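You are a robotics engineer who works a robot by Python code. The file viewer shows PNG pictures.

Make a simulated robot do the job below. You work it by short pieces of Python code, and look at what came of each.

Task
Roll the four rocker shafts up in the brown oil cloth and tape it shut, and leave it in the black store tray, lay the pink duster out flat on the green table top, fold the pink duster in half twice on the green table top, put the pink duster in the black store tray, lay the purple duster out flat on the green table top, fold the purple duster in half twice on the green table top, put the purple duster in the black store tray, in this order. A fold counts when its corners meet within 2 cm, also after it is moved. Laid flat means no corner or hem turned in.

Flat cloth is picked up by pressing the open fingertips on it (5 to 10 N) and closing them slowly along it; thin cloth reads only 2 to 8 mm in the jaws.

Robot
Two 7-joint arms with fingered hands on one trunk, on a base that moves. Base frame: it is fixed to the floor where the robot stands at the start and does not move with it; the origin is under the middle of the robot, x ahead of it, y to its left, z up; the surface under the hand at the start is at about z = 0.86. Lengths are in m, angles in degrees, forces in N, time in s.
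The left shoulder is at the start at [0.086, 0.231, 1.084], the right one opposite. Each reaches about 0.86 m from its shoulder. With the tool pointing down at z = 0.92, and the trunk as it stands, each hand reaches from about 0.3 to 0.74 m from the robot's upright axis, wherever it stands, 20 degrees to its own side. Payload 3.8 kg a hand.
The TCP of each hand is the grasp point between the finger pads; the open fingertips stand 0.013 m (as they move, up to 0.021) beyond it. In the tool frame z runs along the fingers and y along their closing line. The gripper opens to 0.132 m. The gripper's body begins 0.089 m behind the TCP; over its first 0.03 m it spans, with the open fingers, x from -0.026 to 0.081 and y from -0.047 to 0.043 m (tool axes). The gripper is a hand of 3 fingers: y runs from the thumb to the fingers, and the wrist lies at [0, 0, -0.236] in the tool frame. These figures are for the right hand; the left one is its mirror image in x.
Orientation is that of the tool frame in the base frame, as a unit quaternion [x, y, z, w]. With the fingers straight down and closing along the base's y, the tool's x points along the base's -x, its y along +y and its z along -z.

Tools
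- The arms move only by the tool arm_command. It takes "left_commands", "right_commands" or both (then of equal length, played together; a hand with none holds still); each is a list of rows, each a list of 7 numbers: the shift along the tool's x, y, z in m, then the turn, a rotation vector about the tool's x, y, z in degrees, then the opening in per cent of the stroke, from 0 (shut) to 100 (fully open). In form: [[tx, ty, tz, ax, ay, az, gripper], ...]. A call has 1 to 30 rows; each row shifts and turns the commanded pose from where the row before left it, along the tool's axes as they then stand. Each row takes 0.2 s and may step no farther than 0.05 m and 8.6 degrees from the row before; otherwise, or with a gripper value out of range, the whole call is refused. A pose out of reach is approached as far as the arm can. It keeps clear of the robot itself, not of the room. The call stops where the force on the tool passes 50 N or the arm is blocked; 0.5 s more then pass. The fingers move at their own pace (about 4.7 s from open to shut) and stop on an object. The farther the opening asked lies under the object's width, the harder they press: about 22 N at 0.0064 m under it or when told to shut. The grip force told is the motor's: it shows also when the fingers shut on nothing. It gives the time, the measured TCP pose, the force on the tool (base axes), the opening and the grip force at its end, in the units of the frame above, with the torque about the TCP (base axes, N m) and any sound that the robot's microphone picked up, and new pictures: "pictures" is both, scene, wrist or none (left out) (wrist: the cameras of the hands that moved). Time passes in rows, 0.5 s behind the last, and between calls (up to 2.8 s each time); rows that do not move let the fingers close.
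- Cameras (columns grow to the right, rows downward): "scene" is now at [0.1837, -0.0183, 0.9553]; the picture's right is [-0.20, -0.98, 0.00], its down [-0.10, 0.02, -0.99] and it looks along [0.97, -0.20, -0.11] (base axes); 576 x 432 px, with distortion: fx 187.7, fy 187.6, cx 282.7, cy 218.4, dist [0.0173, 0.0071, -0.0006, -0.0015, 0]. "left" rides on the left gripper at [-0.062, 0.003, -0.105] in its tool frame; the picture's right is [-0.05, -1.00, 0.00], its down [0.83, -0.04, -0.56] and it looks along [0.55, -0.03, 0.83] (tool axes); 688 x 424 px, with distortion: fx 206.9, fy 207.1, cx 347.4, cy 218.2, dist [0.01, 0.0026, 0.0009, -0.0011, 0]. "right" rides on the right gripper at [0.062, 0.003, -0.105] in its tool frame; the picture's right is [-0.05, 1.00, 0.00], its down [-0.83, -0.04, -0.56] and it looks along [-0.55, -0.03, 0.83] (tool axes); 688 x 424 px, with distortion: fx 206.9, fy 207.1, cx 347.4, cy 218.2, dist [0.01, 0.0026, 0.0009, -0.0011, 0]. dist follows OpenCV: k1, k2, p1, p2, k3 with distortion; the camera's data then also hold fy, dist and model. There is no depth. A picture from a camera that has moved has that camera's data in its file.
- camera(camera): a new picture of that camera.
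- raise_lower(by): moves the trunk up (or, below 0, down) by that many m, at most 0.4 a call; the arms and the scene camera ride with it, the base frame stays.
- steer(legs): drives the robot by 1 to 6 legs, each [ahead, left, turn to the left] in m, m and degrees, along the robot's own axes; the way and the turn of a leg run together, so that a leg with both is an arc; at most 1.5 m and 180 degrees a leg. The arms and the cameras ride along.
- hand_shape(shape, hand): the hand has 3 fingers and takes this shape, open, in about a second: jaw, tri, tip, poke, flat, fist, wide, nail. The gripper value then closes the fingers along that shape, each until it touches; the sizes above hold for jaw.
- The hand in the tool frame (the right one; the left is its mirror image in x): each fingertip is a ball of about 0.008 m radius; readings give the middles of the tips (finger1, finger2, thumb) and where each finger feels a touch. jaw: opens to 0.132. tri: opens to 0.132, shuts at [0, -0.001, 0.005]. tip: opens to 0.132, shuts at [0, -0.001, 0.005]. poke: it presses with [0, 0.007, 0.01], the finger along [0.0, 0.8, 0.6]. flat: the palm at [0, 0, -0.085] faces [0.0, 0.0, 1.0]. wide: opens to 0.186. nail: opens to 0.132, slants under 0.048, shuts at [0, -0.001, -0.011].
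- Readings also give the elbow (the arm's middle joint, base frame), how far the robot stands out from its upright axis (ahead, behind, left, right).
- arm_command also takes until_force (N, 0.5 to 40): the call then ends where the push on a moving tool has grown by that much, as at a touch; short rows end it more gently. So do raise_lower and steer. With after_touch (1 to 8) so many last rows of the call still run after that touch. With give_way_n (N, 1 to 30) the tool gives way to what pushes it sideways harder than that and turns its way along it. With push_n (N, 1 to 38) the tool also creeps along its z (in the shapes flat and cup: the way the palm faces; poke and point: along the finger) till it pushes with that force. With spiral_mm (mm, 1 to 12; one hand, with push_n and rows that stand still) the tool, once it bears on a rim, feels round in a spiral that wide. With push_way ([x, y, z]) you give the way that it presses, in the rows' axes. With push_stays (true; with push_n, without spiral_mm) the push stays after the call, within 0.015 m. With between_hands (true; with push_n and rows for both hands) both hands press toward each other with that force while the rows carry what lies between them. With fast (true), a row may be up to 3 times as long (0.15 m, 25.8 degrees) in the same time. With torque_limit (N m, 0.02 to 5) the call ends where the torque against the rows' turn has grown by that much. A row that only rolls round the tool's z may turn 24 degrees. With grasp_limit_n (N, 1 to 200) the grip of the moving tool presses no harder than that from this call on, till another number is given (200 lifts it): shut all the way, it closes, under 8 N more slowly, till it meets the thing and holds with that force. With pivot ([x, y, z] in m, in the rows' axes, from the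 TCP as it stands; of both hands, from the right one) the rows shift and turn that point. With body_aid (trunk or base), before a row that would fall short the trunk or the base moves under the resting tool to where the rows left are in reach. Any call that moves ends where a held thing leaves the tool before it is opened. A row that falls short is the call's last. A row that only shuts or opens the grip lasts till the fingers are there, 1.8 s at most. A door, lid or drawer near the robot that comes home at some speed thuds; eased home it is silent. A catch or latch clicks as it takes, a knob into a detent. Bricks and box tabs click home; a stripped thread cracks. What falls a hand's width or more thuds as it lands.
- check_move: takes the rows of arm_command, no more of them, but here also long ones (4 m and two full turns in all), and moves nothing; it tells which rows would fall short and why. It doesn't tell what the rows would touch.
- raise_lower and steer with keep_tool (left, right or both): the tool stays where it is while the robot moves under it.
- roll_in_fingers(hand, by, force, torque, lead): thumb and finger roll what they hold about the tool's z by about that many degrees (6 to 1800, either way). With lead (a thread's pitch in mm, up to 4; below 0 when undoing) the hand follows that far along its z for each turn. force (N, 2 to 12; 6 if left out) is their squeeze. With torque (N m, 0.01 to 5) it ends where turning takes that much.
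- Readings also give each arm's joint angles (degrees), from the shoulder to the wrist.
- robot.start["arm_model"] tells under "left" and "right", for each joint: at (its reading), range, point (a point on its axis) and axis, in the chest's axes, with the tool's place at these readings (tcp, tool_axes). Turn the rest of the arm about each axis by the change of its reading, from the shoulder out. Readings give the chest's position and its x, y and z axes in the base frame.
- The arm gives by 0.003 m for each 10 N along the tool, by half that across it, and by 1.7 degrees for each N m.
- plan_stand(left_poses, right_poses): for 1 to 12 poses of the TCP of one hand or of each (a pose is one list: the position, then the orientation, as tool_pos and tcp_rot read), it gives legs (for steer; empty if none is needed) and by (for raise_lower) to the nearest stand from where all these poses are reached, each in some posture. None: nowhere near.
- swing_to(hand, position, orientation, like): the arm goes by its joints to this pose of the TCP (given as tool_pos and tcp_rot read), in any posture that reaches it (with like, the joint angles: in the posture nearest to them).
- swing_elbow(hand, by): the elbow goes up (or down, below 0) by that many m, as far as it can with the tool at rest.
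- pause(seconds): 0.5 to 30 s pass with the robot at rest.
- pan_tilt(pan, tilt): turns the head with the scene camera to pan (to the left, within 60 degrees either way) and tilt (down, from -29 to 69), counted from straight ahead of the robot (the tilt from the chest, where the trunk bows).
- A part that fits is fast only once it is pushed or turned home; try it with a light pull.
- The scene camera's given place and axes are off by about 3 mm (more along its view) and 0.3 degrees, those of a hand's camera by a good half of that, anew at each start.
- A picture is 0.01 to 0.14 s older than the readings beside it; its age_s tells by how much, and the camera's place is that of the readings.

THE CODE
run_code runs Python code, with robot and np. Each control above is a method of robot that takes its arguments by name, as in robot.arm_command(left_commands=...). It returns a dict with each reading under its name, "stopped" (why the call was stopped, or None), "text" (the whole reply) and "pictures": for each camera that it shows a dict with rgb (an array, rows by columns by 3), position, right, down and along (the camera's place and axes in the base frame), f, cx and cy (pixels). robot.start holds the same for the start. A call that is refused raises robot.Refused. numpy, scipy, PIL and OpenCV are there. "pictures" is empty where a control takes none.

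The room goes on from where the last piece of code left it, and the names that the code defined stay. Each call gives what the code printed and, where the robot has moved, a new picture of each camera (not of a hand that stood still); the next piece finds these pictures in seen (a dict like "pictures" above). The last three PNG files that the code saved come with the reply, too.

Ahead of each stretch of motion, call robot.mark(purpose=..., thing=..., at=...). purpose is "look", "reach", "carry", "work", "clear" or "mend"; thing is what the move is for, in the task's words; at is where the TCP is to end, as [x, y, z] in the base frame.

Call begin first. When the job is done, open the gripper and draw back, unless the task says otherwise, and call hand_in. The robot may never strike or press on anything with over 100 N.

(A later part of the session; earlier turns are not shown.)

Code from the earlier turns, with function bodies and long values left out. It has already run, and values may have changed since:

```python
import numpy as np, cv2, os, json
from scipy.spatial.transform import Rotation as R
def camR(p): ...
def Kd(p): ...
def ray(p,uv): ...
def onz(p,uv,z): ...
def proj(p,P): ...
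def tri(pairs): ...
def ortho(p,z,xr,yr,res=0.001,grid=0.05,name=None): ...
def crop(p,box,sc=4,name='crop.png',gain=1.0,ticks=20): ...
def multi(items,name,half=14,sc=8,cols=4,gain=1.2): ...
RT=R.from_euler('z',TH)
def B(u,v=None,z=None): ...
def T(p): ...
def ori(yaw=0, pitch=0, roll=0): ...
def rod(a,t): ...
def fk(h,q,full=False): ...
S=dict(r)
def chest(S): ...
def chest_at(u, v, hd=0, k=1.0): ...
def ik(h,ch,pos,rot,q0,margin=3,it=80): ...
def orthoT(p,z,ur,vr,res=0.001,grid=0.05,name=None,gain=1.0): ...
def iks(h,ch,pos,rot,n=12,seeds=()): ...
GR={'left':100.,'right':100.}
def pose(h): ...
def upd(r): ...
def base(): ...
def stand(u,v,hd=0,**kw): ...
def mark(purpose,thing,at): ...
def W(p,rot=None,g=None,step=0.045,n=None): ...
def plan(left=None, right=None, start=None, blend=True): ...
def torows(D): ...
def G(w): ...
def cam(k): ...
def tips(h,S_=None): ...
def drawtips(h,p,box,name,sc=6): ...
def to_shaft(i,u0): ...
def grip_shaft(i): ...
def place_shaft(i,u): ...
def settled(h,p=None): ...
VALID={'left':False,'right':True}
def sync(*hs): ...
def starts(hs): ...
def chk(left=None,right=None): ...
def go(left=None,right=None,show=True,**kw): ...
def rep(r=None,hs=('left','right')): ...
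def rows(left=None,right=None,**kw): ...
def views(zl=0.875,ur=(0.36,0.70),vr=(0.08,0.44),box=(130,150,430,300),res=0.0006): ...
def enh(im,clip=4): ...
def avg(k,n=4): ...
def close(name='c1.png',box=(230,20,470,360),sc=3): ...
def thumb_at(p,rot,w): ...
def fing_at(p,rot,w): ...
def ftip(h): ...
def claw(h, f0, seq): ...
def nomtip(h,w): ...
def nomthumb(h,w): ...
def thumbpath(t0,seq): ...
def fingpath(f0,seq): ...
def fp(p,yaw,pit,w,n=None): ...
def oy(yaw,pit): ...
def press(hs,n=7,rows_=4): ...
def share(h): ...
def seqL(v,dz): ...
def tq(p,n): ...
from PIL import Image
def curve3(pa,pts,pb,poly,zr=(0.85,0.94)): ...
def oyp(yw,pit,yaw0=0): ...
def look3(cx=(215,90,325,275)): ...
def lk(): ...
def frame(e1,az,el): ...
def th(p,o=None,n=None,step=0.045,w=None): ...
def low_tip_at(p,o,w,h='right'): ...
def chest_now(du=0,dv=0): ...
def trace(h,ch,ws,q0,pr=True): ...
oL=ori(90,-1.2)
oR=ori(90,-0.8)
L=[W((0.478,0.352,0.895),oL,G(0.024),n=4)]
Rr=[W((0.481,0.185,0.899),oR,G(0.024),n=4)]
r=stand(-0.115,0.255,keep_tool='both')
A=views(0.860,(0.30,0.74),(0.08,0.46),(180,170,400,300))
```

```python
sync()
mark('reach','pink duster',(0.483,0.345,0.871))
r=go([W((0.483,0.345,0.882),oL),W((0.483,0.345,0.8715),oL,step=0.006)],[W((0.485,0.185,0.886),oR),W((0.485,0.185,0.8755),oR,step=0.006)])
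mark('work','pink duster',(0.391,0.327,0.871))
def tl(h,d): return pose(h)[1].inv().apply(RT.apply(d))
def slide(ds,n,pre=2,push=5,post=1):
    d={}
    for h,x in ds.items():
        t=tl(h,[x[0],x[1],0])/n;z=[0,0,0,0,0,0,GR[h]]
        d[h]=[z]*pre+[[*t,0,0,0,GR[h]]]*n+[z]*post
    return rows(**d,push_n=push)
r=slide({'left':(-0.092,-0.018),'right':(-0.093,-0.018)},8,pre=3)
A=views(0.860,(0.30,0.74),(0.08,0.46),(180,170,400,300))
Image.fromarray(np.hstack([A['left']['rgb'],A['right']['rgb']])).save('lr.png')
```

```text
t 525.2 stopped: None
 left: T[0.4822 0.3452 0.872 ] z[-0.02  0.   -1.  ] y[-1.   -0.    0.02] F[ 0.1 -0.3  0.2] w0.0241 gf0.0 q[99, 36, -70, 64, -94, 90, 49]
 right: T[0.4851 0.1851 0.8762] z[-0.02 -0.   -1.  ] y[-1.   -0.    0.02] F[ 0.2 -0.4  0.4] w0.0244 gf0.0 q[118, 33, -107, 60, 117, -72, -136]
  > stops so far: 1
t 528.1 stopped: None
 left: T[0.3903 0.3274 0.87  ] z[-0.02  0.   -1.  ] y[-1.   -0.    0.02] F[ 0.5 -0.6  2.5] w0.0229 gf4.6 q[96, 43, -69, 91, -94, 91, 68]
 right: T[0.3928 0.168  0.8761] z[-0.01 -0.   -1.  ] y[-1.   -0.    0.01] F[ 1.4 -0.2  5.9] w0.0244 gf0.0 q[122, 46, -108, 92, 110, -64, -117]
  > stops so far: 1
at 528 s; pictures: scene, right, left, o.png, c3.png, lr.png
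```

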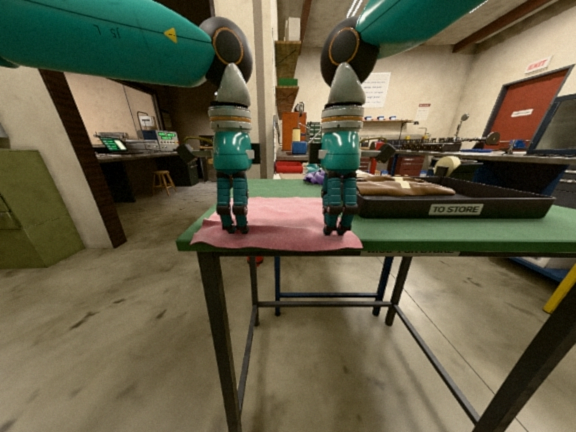

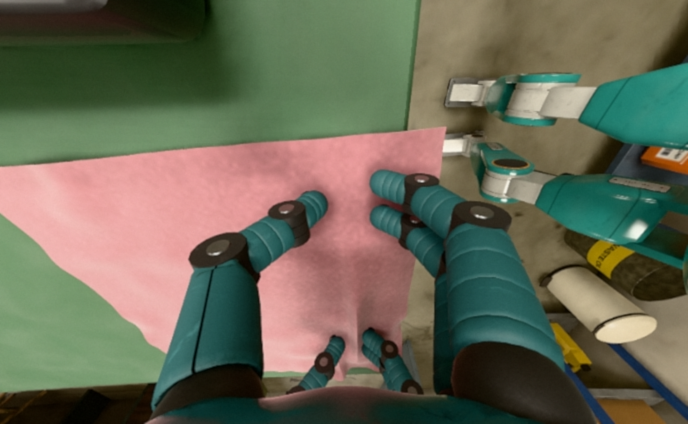

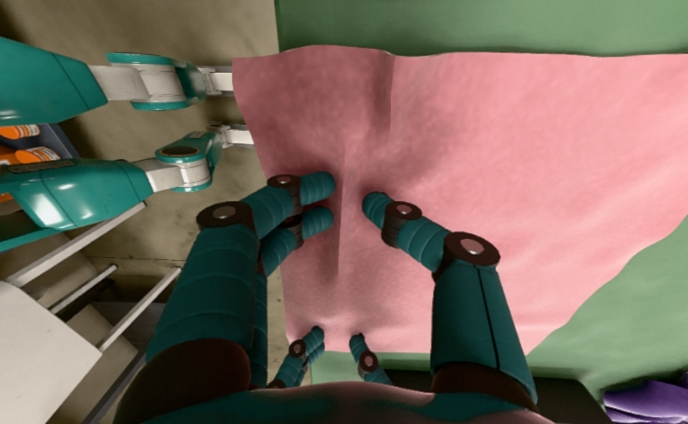

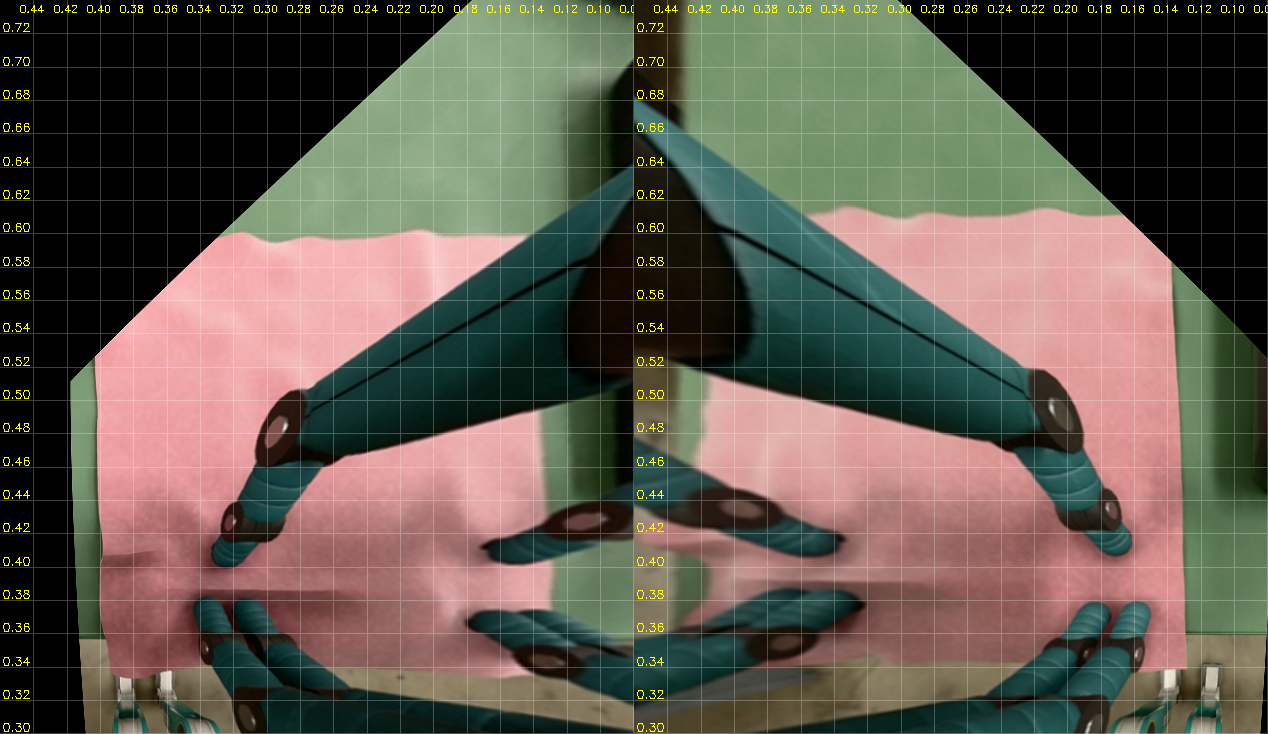

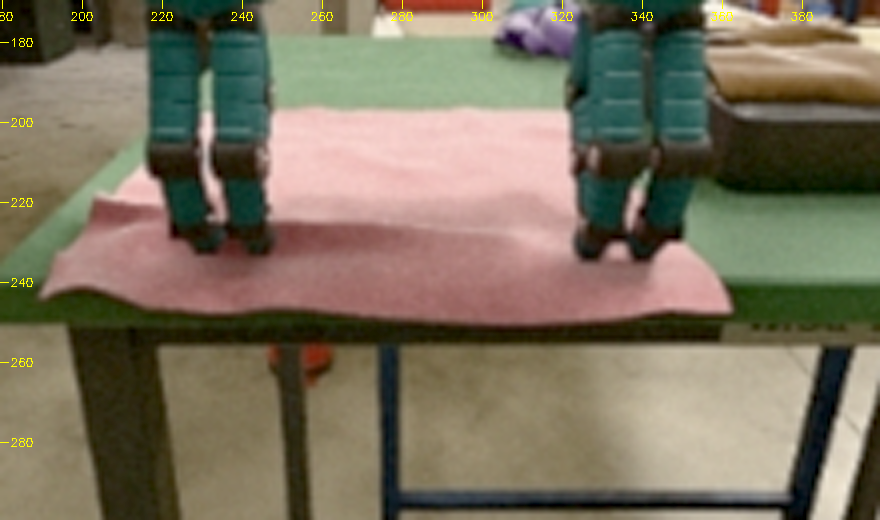

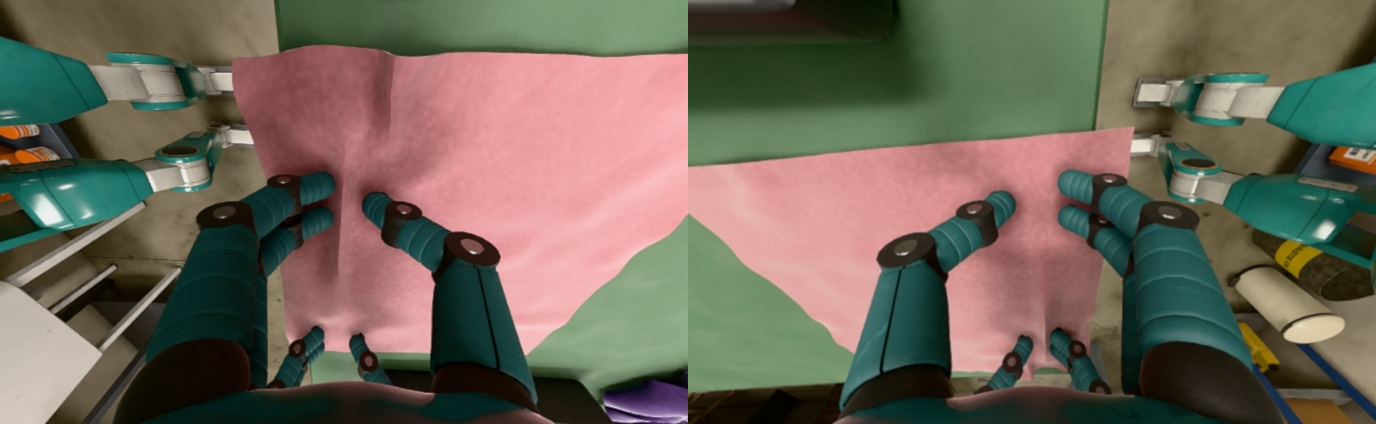

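```python
for k,uv,us in(('left',(233,59),(189.3,244.0)),('right',(445,127),(362.5,247.8))):
    X,e=tri([(A[k],uv),(A['scene'],us)]);print(k,T(X).round(4),e)
print(T(onz(A['left'],(277,30),0.857)),T(onz(A['right'],(413,80),0.8605)))
print(T(onz(A['left'],(277,30),0.860)))
print(T(tips('left')).round(4),T(tips('right')).round(4))
```

```text
left [0.3353 0.3959 0.8611] [0.0028, 0.0028]
right [0.3347 0.1297 0.8537] [0.0011, 0.0011]
[0.35612414 0.404452   0.857     ] [0.35828058 0.10719739 0.8605    ]
[0.3569693  0.40404836 0.86      ]
[[0.3732 0.3394 0.8649]
 [0.3717 0.3158 0.866 ]
 [0.4085 0.3277 0.8666]] [[0.3725 0.1562 0.8708]
 [0.3728 0.1806 0.871 ]
 [0.4135 0.1678 0.8716]]
at 528 s; pictures: none, as the robot has not moved
```

```python
sync()
o45=ori(90,45);w=0.045
def approach(v,dz,p0,u=0.346):
    return [W(p0+[0,0,0.018],ori(90,4),G(0.034),n=2),
            W(fing_at((u-0.022,v,0.872+dz),ori(90,30),w),ori(90,30),G(w),n=4),
            W(fing_at((u-0.026,v,0.843+dz),o45,w),o45,G(w),n=3),
            W(fing_at((u,v,0.838+dz),o45,w),o45,G(w),n=3)]
L=approach(0.375,0.0,pose('left')[0],0.344);Rr=approach(0.149,0.0,pose('right')[0],0.345)
print([x['p'].round(3) for x in L])
mark('reach','pink duster',L[-1]['p'])
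if chk(L,Rr): r=go(L,Rr)
print(T(tips('left')).round(4),T(tips('right')).round(4))
close(box=(200,40,490,330));crop(cam('scene'),(170,170,400,290),5,'c3.png',1.4);
```

```text
[array([0.39 , 0.327, 0.888]), array([0.346, 0.375, 0.892]), array([0.336, 0.375, 0.868]), array([0.362, 0.375, 0.863])]
12 ['every row is in reach']
t 531.1 stopped: None
 left: T[0.3618 0.3753 0.8609] z[ 0.7  -0.01 -0.71] y[-0.71 -0.   -0.7 ] F[-0.6 -0.7  0. ] w0.0455 gf0.0 q[85, 56, -82, 135, -154, 90, 102]
 right: T[0.3625 0.1481 0.8605] z[ 0.71 -0.   -0.71] y[-0.71 -0.   -0.71] F[ 0.  -0.6  0. ] w0.0448 gf0.1 q[122, 47, -121, 133, 32, -74, -47]
  > stops so far: 1
[[0.344  0.387  0.8362]
 [0.3431 0.3627 0.8353]
 [0.3863 0.3753 0.88  ]] [[0.3442 0.1353 0.8363]
 [0.3447 0.1594 0.836 ]
 [0.3881 0.1478 0.8801]]
at 531 s; pictures: scene, right, left, c1.png, c3.png
```

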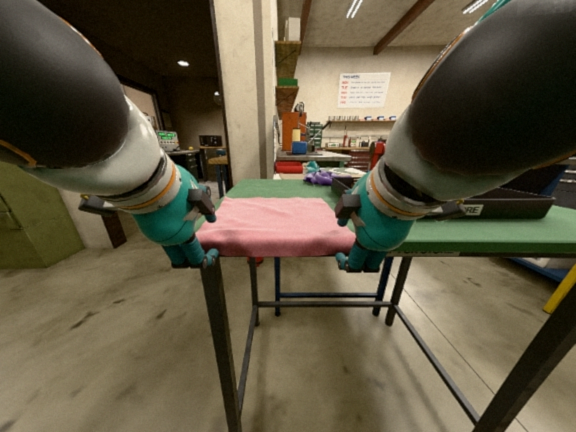

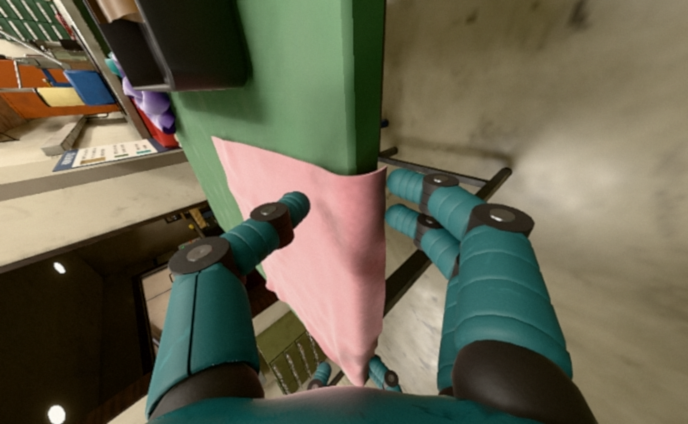

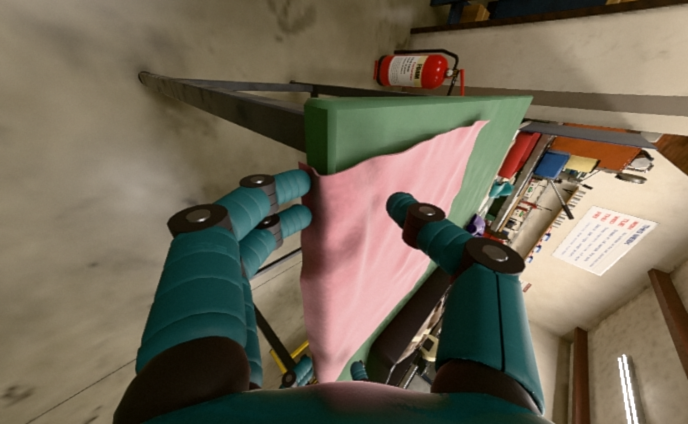

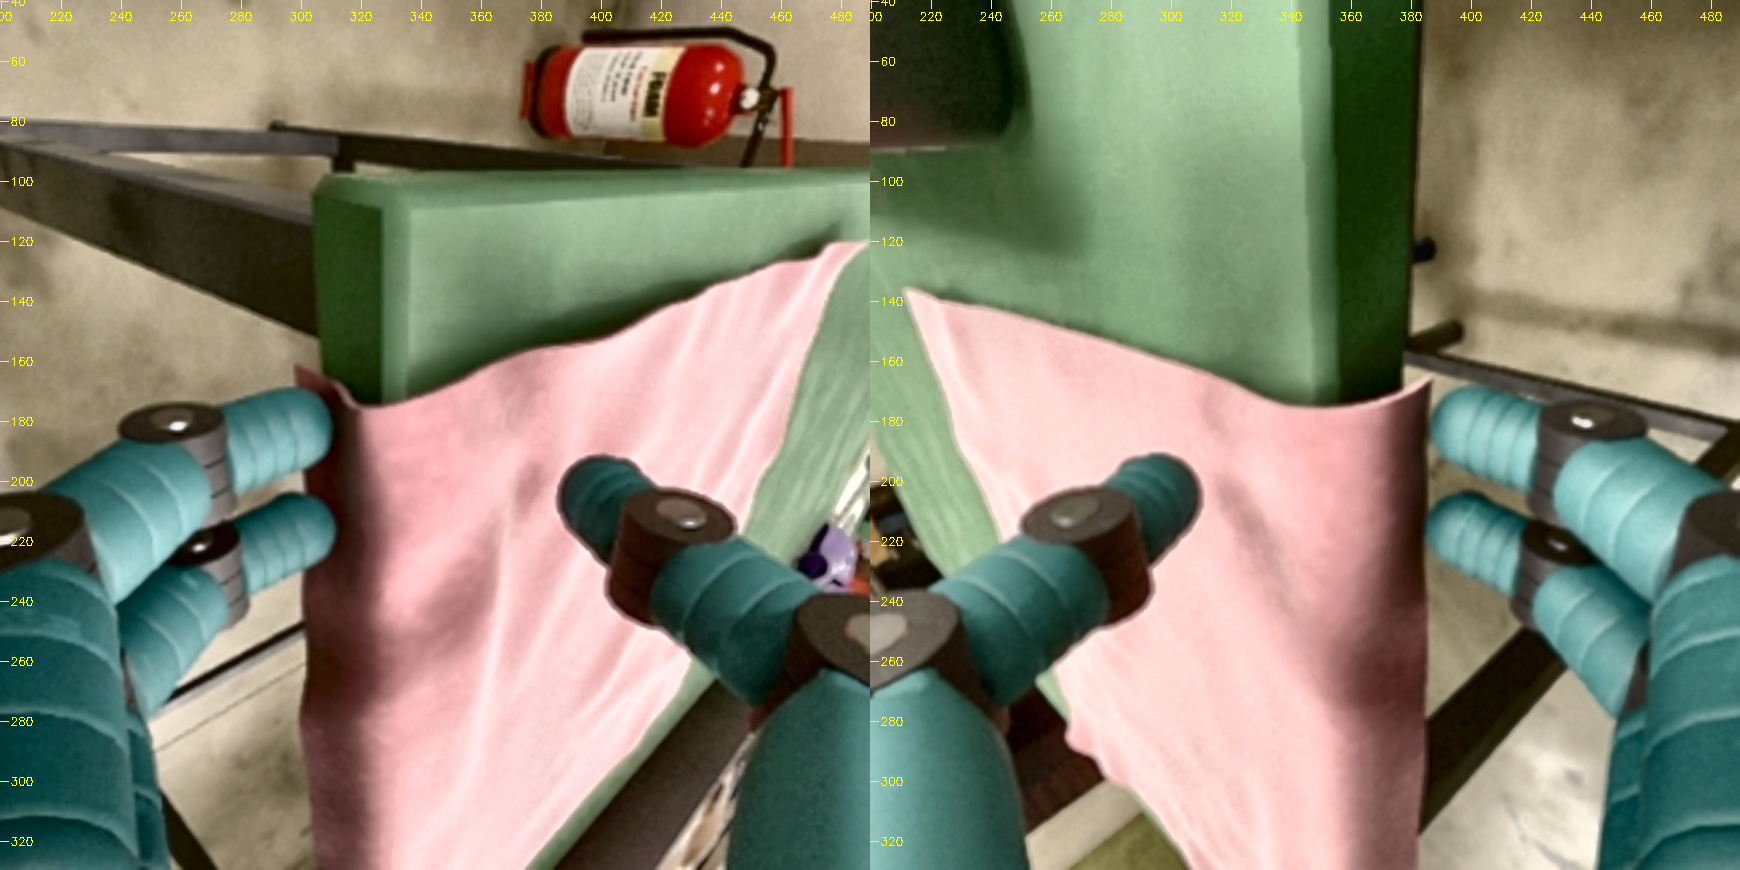

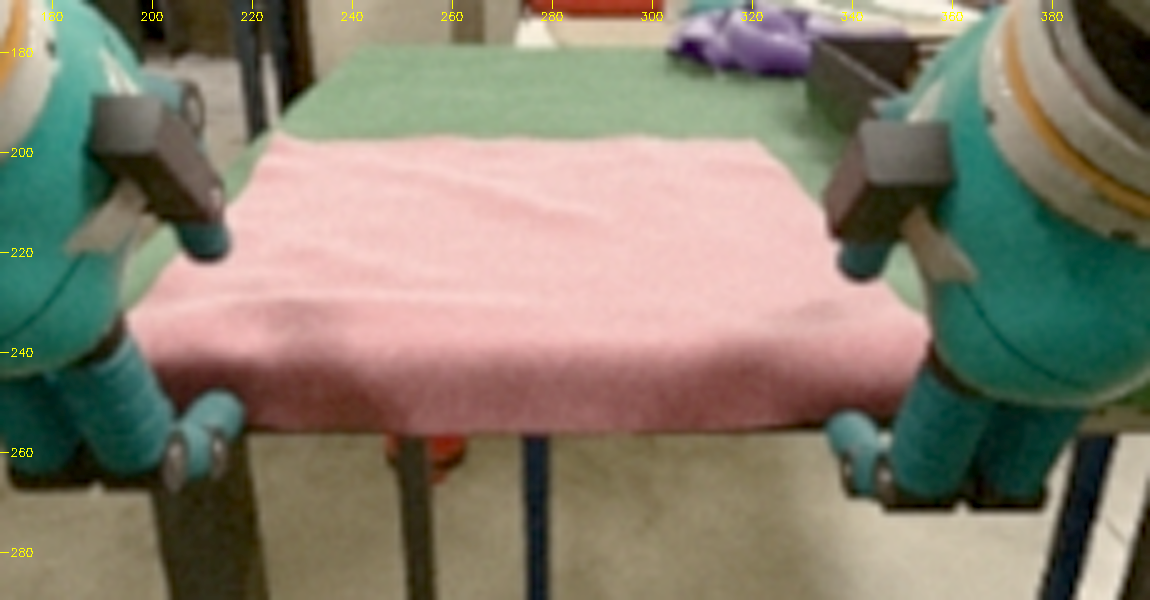

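```python
A={k:avg(k,3) for k in('scene','left','right')}
def onv(p,uv,v):
    d=T(ray(p,uv)[0]);o=T(p['position']);return o+d*(v-o[1])/d[1]
def onu(p,uv,u):
    d=T(ray(p,uv)[0]);o=T(p['position']);return o+d*(u-o[0])/d[0]
print('left cam',T(A['left']['position']).round(3))
for uv in[(298,162),(312,167),(322,175),(335,173)]: print(uv,onv(A['left'],uv,0.395).round(4))
for uv in[(387,166),(378,171),(360,175),(340,174)]: print(uv,onv(A['right'],uv,0.130).round(4))
print('edge L',onu(A['left'],(306,140),0.357).round(4),onu(A['left'],(327,140),0.357).round(4),T(onz(A['left'],(336,140),0.857)).round(4))
print('edge R',onu(A['right'],(378,140),0.358).round(4),onu(A['right'],(355,140),0.358).round(4),T(onz(A['right'],(346,140),0.8605)).round(4))
a=crop(A['left'],(270,140,370,260),8,None,1.6,10);b=crop(A['right'],(325,140,425,260),8,None,1.6,10)
Image.fromarray(np.hstack([a,b])).save('c1.png')
```

```text
left cam [0.286 0.438 0.933]
(298, 162) [0.352  0.395  0.8287]
(312, 167) [0.3536 0.395  0.8402]
(322, 175) [0.3507 0.395  0.8526]
(335, 173) [0.358  0.395  0.8547]
(387, 166) [0.3576 0.13   0.831 ]
(378, 171) [0.3568 0.13   0.8407]
(360, 175) [0.3609 0.13   0.8516]
(340, 174) [0.3709 0.13   0.8576]
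edge L [0.357  0.4073 0.8309] [0.357  0.4111 0.8493] [0.3561 0.4128 0.857 ]
edge R [0.358  0.1131 0.84  ] [0.358  0.1096 0.8579] [0.3615 0.1095 0.8605]
at 531 s; pictures: c1.png
```

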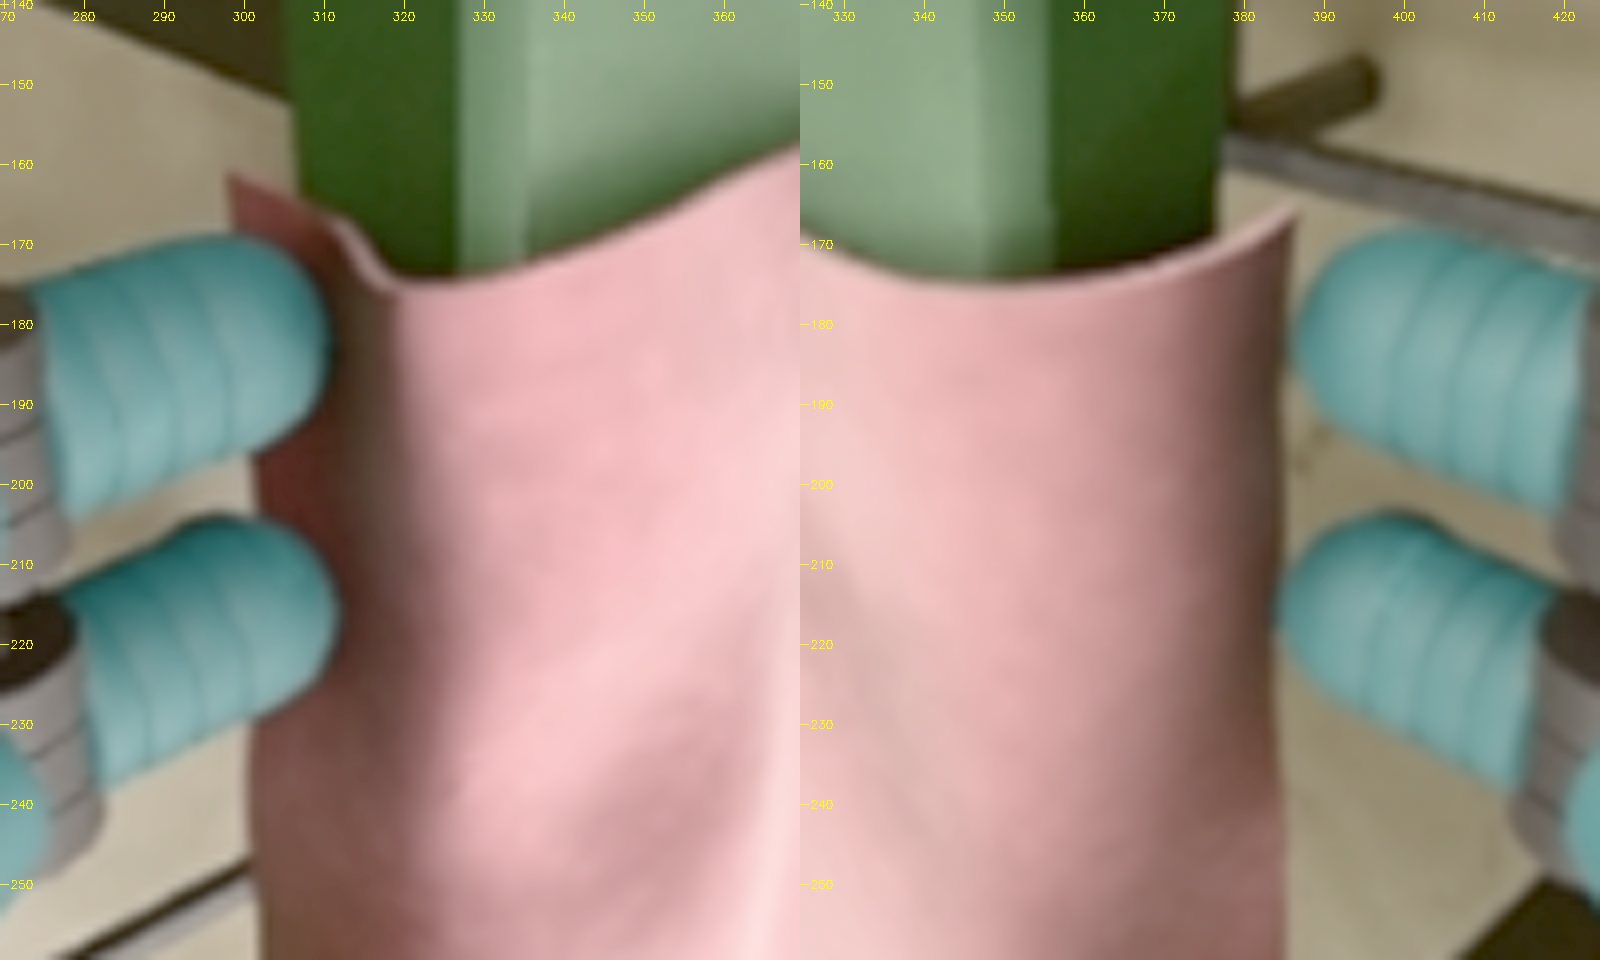

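```python
w=0.072
def fw(u,v,z,w,o=o45,n=None,step=0.045): return W(fing_at((u,v,z),o,w),o,G(w),n=n,step=step)
L=[fw(0.334,0.376,0.832,0.055,n=2),fw(0.336,0.376,0.813,w,n=3)]
Rr=[fw(0.336,0.149,0.832,0.055,n=2),fw(0.338,0.149,0.816,w,n=3)]
mark('mend','pink duster',L[-1]['p'])
if chk(L,Rr): r=go(L,Rr)
print(T(tips('left')).round(4),T(tips('right')).round(4))
A={k:avg(k,2) for k in('scene','left','right')}
a=crop(A['left'],(240,110,400,270),5,None,1.6,10);b=crop(A['right'],(295,110,455,270),5,None,1.6,10)
Image.fromarray(np.hstack([a,b])).save('c1.png');crop(A['scene'],(170,190,400,290),6,'c3.png',1.4,10);
```

```text
5 ['every row is in reach']
t 532.9 stopped: None
 left: T[0.3631 0.3758 0.8459] z[ 0.7  -0.01 -0.71] y[-0.71 -0.   -0.7 ] F[-0.2 -0.4  0.1] w0.071 gf0.0 q[84, 55, -83, 133, -157, 89, 102]
 right: T[0.3644 0.1483 0.8482] z[ 0.71 -0.   -0.71] y[-0.71 -0.   -0.71] F[-0.1 -0.6  0.2] w0.071 gf0.0 q[120, 46, -122, 132, 30, -74, -47]
  > stops so far: 1
[[0.3365 0.3878 0.8125]
 [0.3353 0.3634 0.8112]
 [0.3978 0.3757 0.8748]] [[0.3372 0.1357 0.8138]
 [0.3365 0.1602 0.8134]
 [0.3997 0.1482 0.8773]]
at 533 s; pictures: scene, right, left, c1.png, c3.png
```

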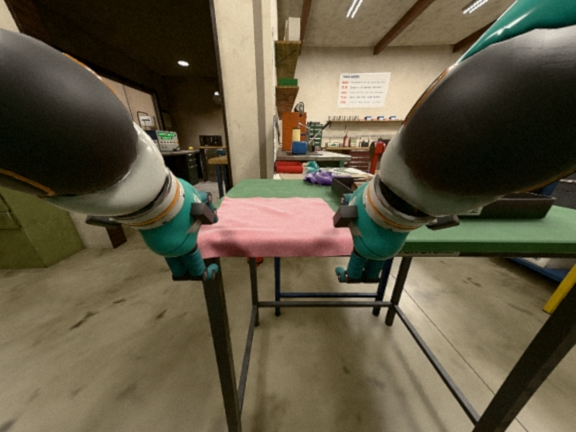

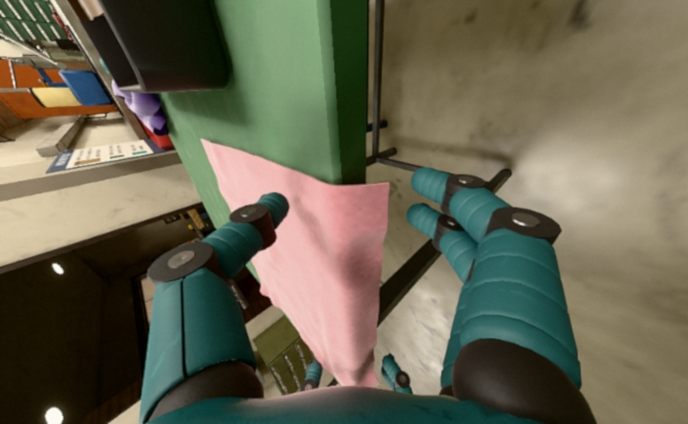

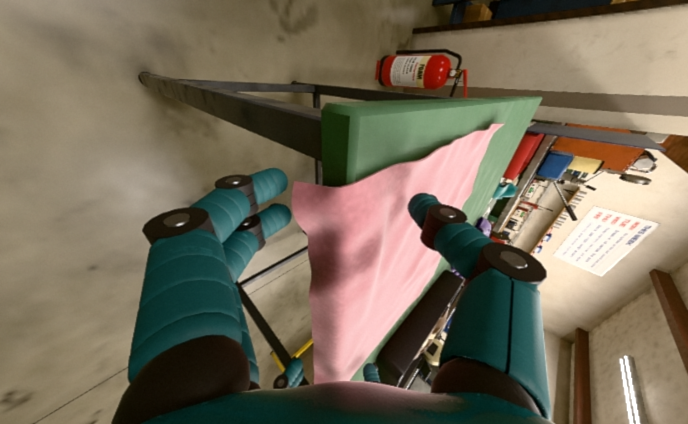

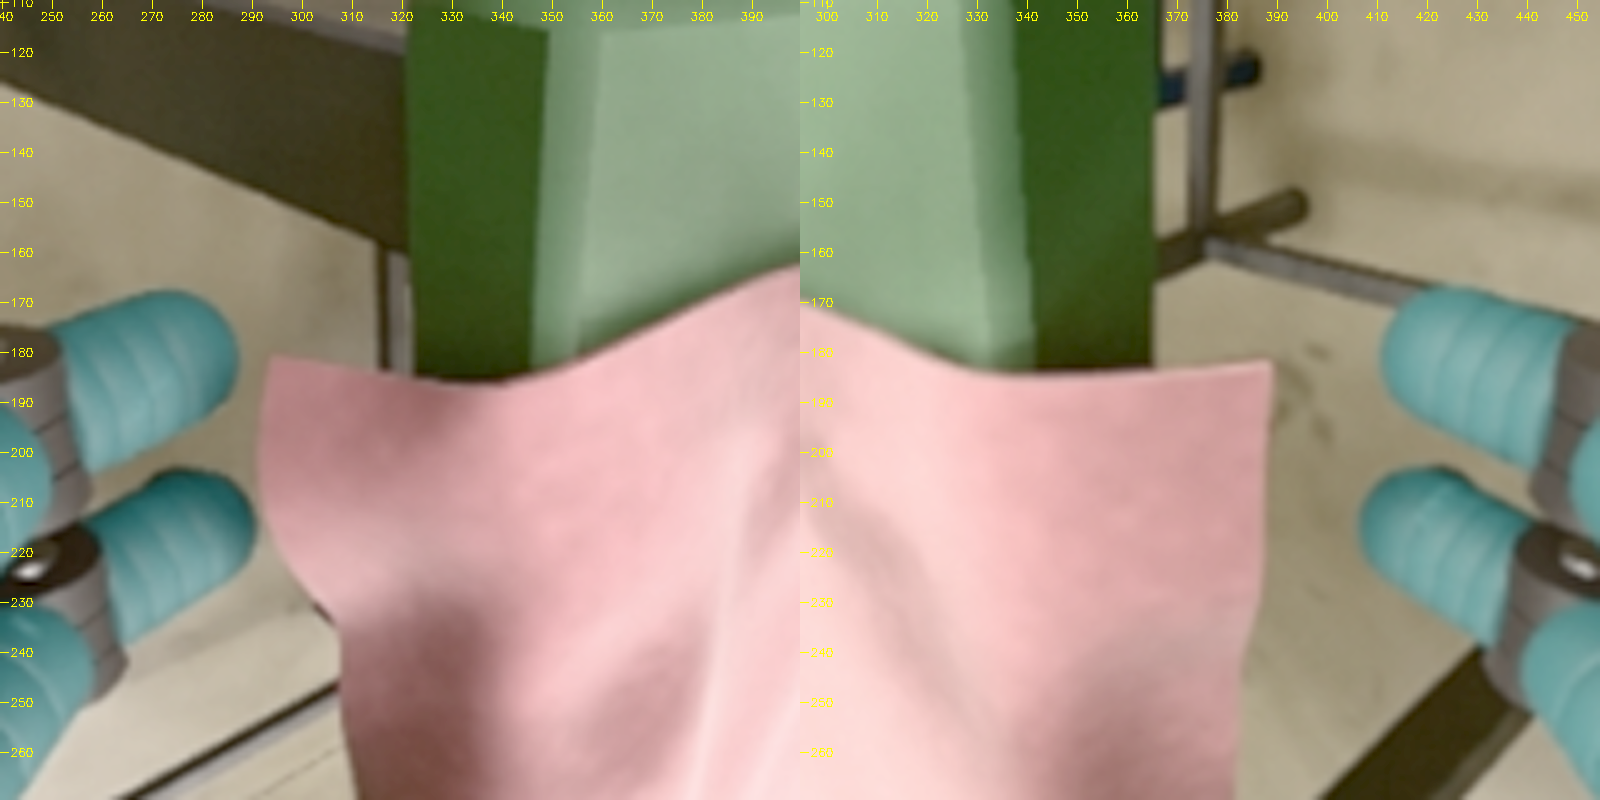

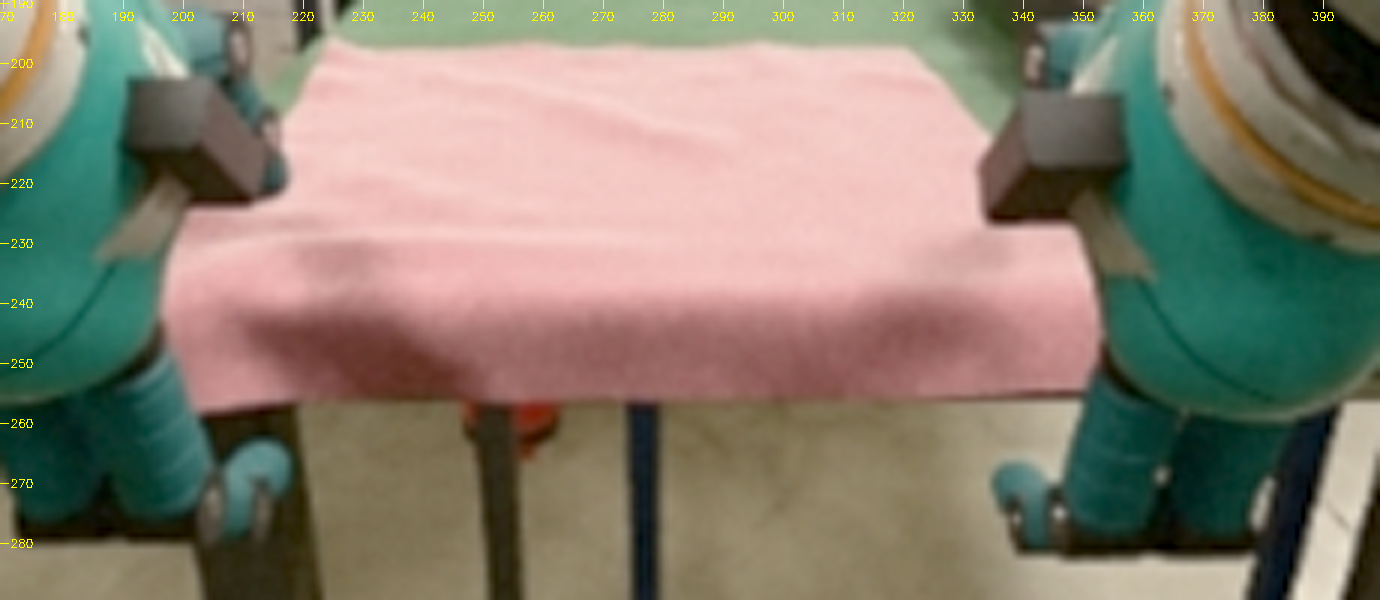

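```python
for uv in[(294,181),(320,185),(340,186),(360,179)]: print(uv,onv(A['left'],uv,0.395).round(4))
for uv in[(389,182),(360,184),(335,184),(320,179)]: print(uv,onv(A['right'],uv,0.130).round(4))
print('edge L',onu(A['left'],(322,150),0.357).round(4),onu(A['left'],(348,150),0.357).round(4),T(onz(A['left'],(358,150),0.857)).round(4))
print('edge R',onu(A['right'],(365,150),0.358).round(4),onu(A['right'],(340,150),0.358).round(4),T(onz(A['right'],(330,150),0.8605)).round(4))
for k,uv,pts in(('left',None,[(202,259),(210,258),(220,257)]),('right',None,[(351,255),(335,256)])):
    for p in pts: print(k,p,[onu(A['scene'],p,u).round(4) for u in(0.335,0.345)])
print(proj(A['left'],tips('left')),proj(A['right'],tips('right')))
```

```text
(294, 181) [0.337  0.395  0.8345]
(320, 185) [0.344  0.395  0.8458]
(340, 186) [0.3508 0.395  0.8526]
(360, 179) [0.3647 0.395  0.8529]
(389, 182) [0.345  0.13   0.8368]
(360, 184) [0.3549 0.13   0.848 ]
(335, 184) [0.365  0.13   0.8561]
(320, 179) [0.3764 0.13   0.857 ]
edge L [0.357  0.406  0.8316] [0.357  0.4106 0.8506] [0.3567 0.4121 0.857 ]
edge R [0.358  0.1151 0.8405] [0.358  0.1112 0.8573] [0.3611 0.111  0.8605]
left (202, 259) [array([0.335 , 0.3835, 0.8347]), array([0.345 , 0.3885, 0.828 ])]
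left (210, 258) [array([0.335 , 0.3706, 0.8365]), array([0.345 , 0.3751, 0.8298])]
left (220, 257) [array([0.335 , 0.3545, 0.8383]), array([0.345 , 0.3584, 0.8316])]
right (351, 255) [array([0.335 , 0.1449, 0.841 ]), array([0.345 , 0.1405, 0.8345])]
right (335, 256) [array([0.335 , 0.1703, 0.8392]), array([0.345 , 0.167 , 0.8326])]
[[272.67727296 180.41125638]
 [275.61704475 216.19692953]
 [420.52451634 206.67158021]] [[423.6923888  181.85932258]
 [418.99149956 217.86949823]
 [273.59635791 207.80179029]]
at 533 s; pictures: none, as the robot has not moved
```

```python
def hook(v,e,zt):
    return [fw(e-0.005,v,zt-0.040,0.066,n=2),fw(e-0.0095,v,zt-0.022,0.048,n=3),fw(e-0.012,v,zt-0.006,0.022,n=5),fw(e-0.0135,v,zt+0.0005,0.0,n=4),W(None,None,0,n=2)]
L=hook(0.376,0.354,0.8565);Rr=hook(0.149,0.358,0.8605)
mark('reach','pink duster',L[-2]['p'])
if chk(L,Rr): r=go(L,Rr)
print(T(tips('left')).round(4),T(tips('right')).round(4))
A={k:avg(k,2) for k in('scene','left','right')}
a=crop(A['left'],(260,110,420,270),5,None,1.6,10);b=crop(A['right'],(275,110,435,270),5,None,1.6,10)
Image.fromarray(np.hstack([a,b])).save('c1.png');crop(A['scene'],(170,190,400,290),6,'c3.png',1.4,10);
```

```text
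16 ['every row is in reach']
t 536.6 stopped: None
 left: T[0.342  0.3757 0.8638] z[ 0.7  -0.01 -0.71] y[-0.71 -0.   -0.7 ] F[ 0.3 -0.9  0.4] w0.0 gf22.0 q[85, 56, -82, 139, -155, 94, 104]
 right: T[0.3452 0.1486 0.8678] z[ 0.71  0.   -0.71] y[-0.71 -0.   -0.71] F[0.2 0.  0.5] w0.0 gf22.2 q[123, 46, -121, 136, 32, -77, -45]
  > stops so far: 1
[[0.3422 0.3879 0.8543]
 [0.3428 0.363  0.856 ]
 [0.3518 0.376  0.8649]] [[0.3459 0.1364 0.8608]
 [0.3469 0.1608 0.8592]
 [0.3535 0.1486 0.8692]]
at 537 s; pictures: scene, right, left, c1.png, c3.png
```

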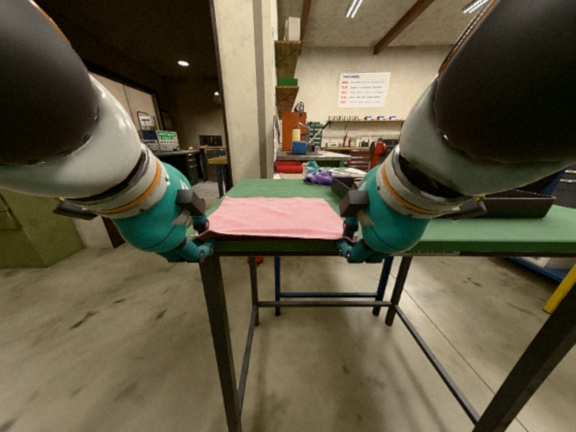

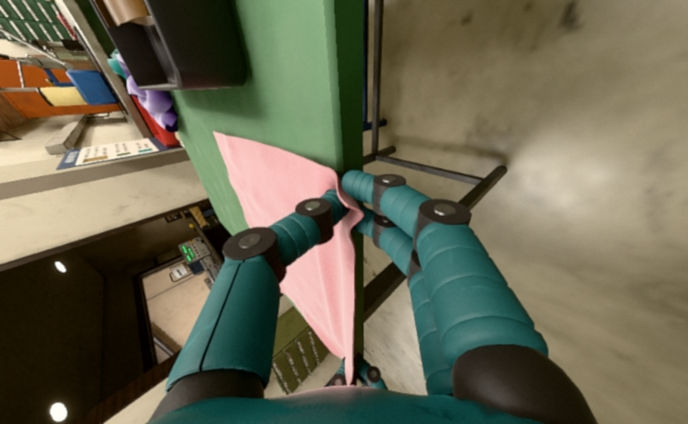

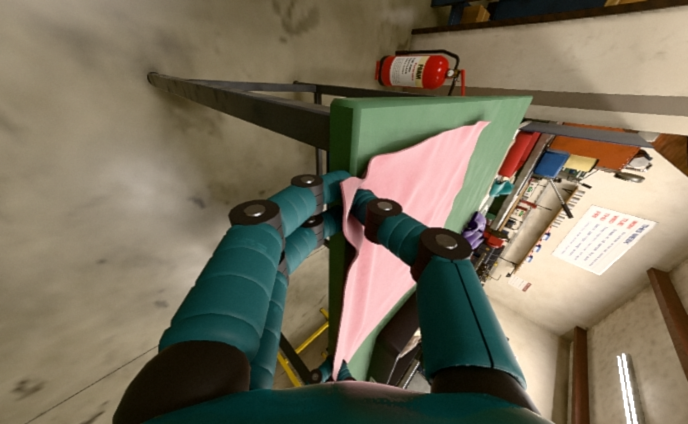

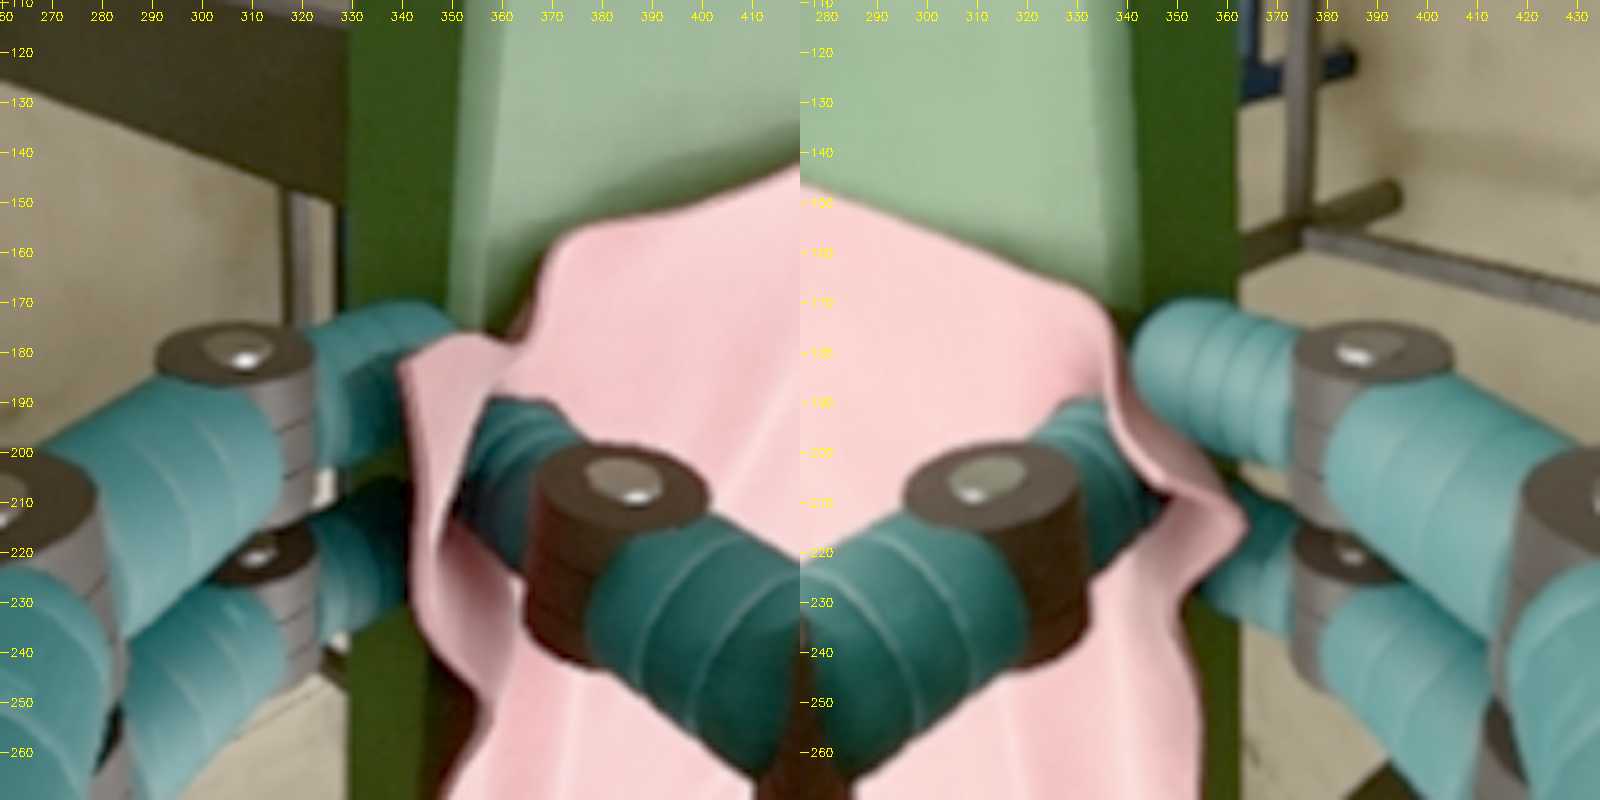

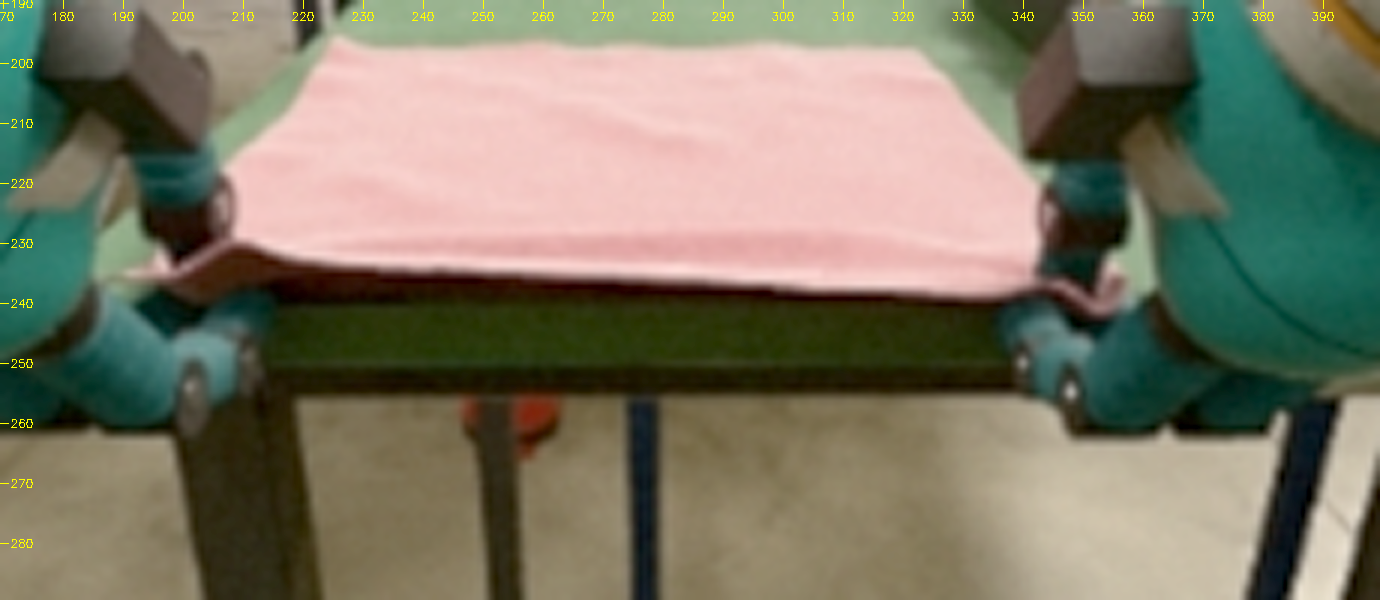

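```python
mark('work','pink duster',(0.40,0.38,0.955))
def path1(v,dv,dz):
    return [W((0.350,v+dv*0.2,0.893+dz),ori(90,36),0,n=2),W((0.370,v+dv*0.6,0.928+dz),ori(90,17),0,n=3),W((0.398,v+dv,0.955+dz),ori(90,-4),0,n=3)]
L=path1(0.376,0.004,0.0);Rr=path1(0.149,0.006,0.004)
if chk(L,Rr): r=go(L,Rr)
A={k:cam(k) for k in('scene','left','right')}
crop(A['scene'],(170,130,400,270),5,'c3.png',1.4,10);
```

```text
8 ['every row is in reach']
t 538.8 stopped: None
 left: T[0.398  0.379  0.9535] z[-0.07 -0.   -1.  ] y[-1.    0.01  0.07] F[ 0.2 -2.2 -0.7] w0.0 gf22.2 q[102, 52, -66, 90, -84, 98, 61]
 right: T[0.3971 0.1547 0.9563] z[-0.08  0.   -1.  ] y[-1.   -0.    0.08] F[0.1 1.7 0. ] w0.0 gf21.6 q[130, 49, -109, 88, 122, -73, -126]
  > stops so far: 1
at 539 s; pictures: scene, right, left, c3.png
```

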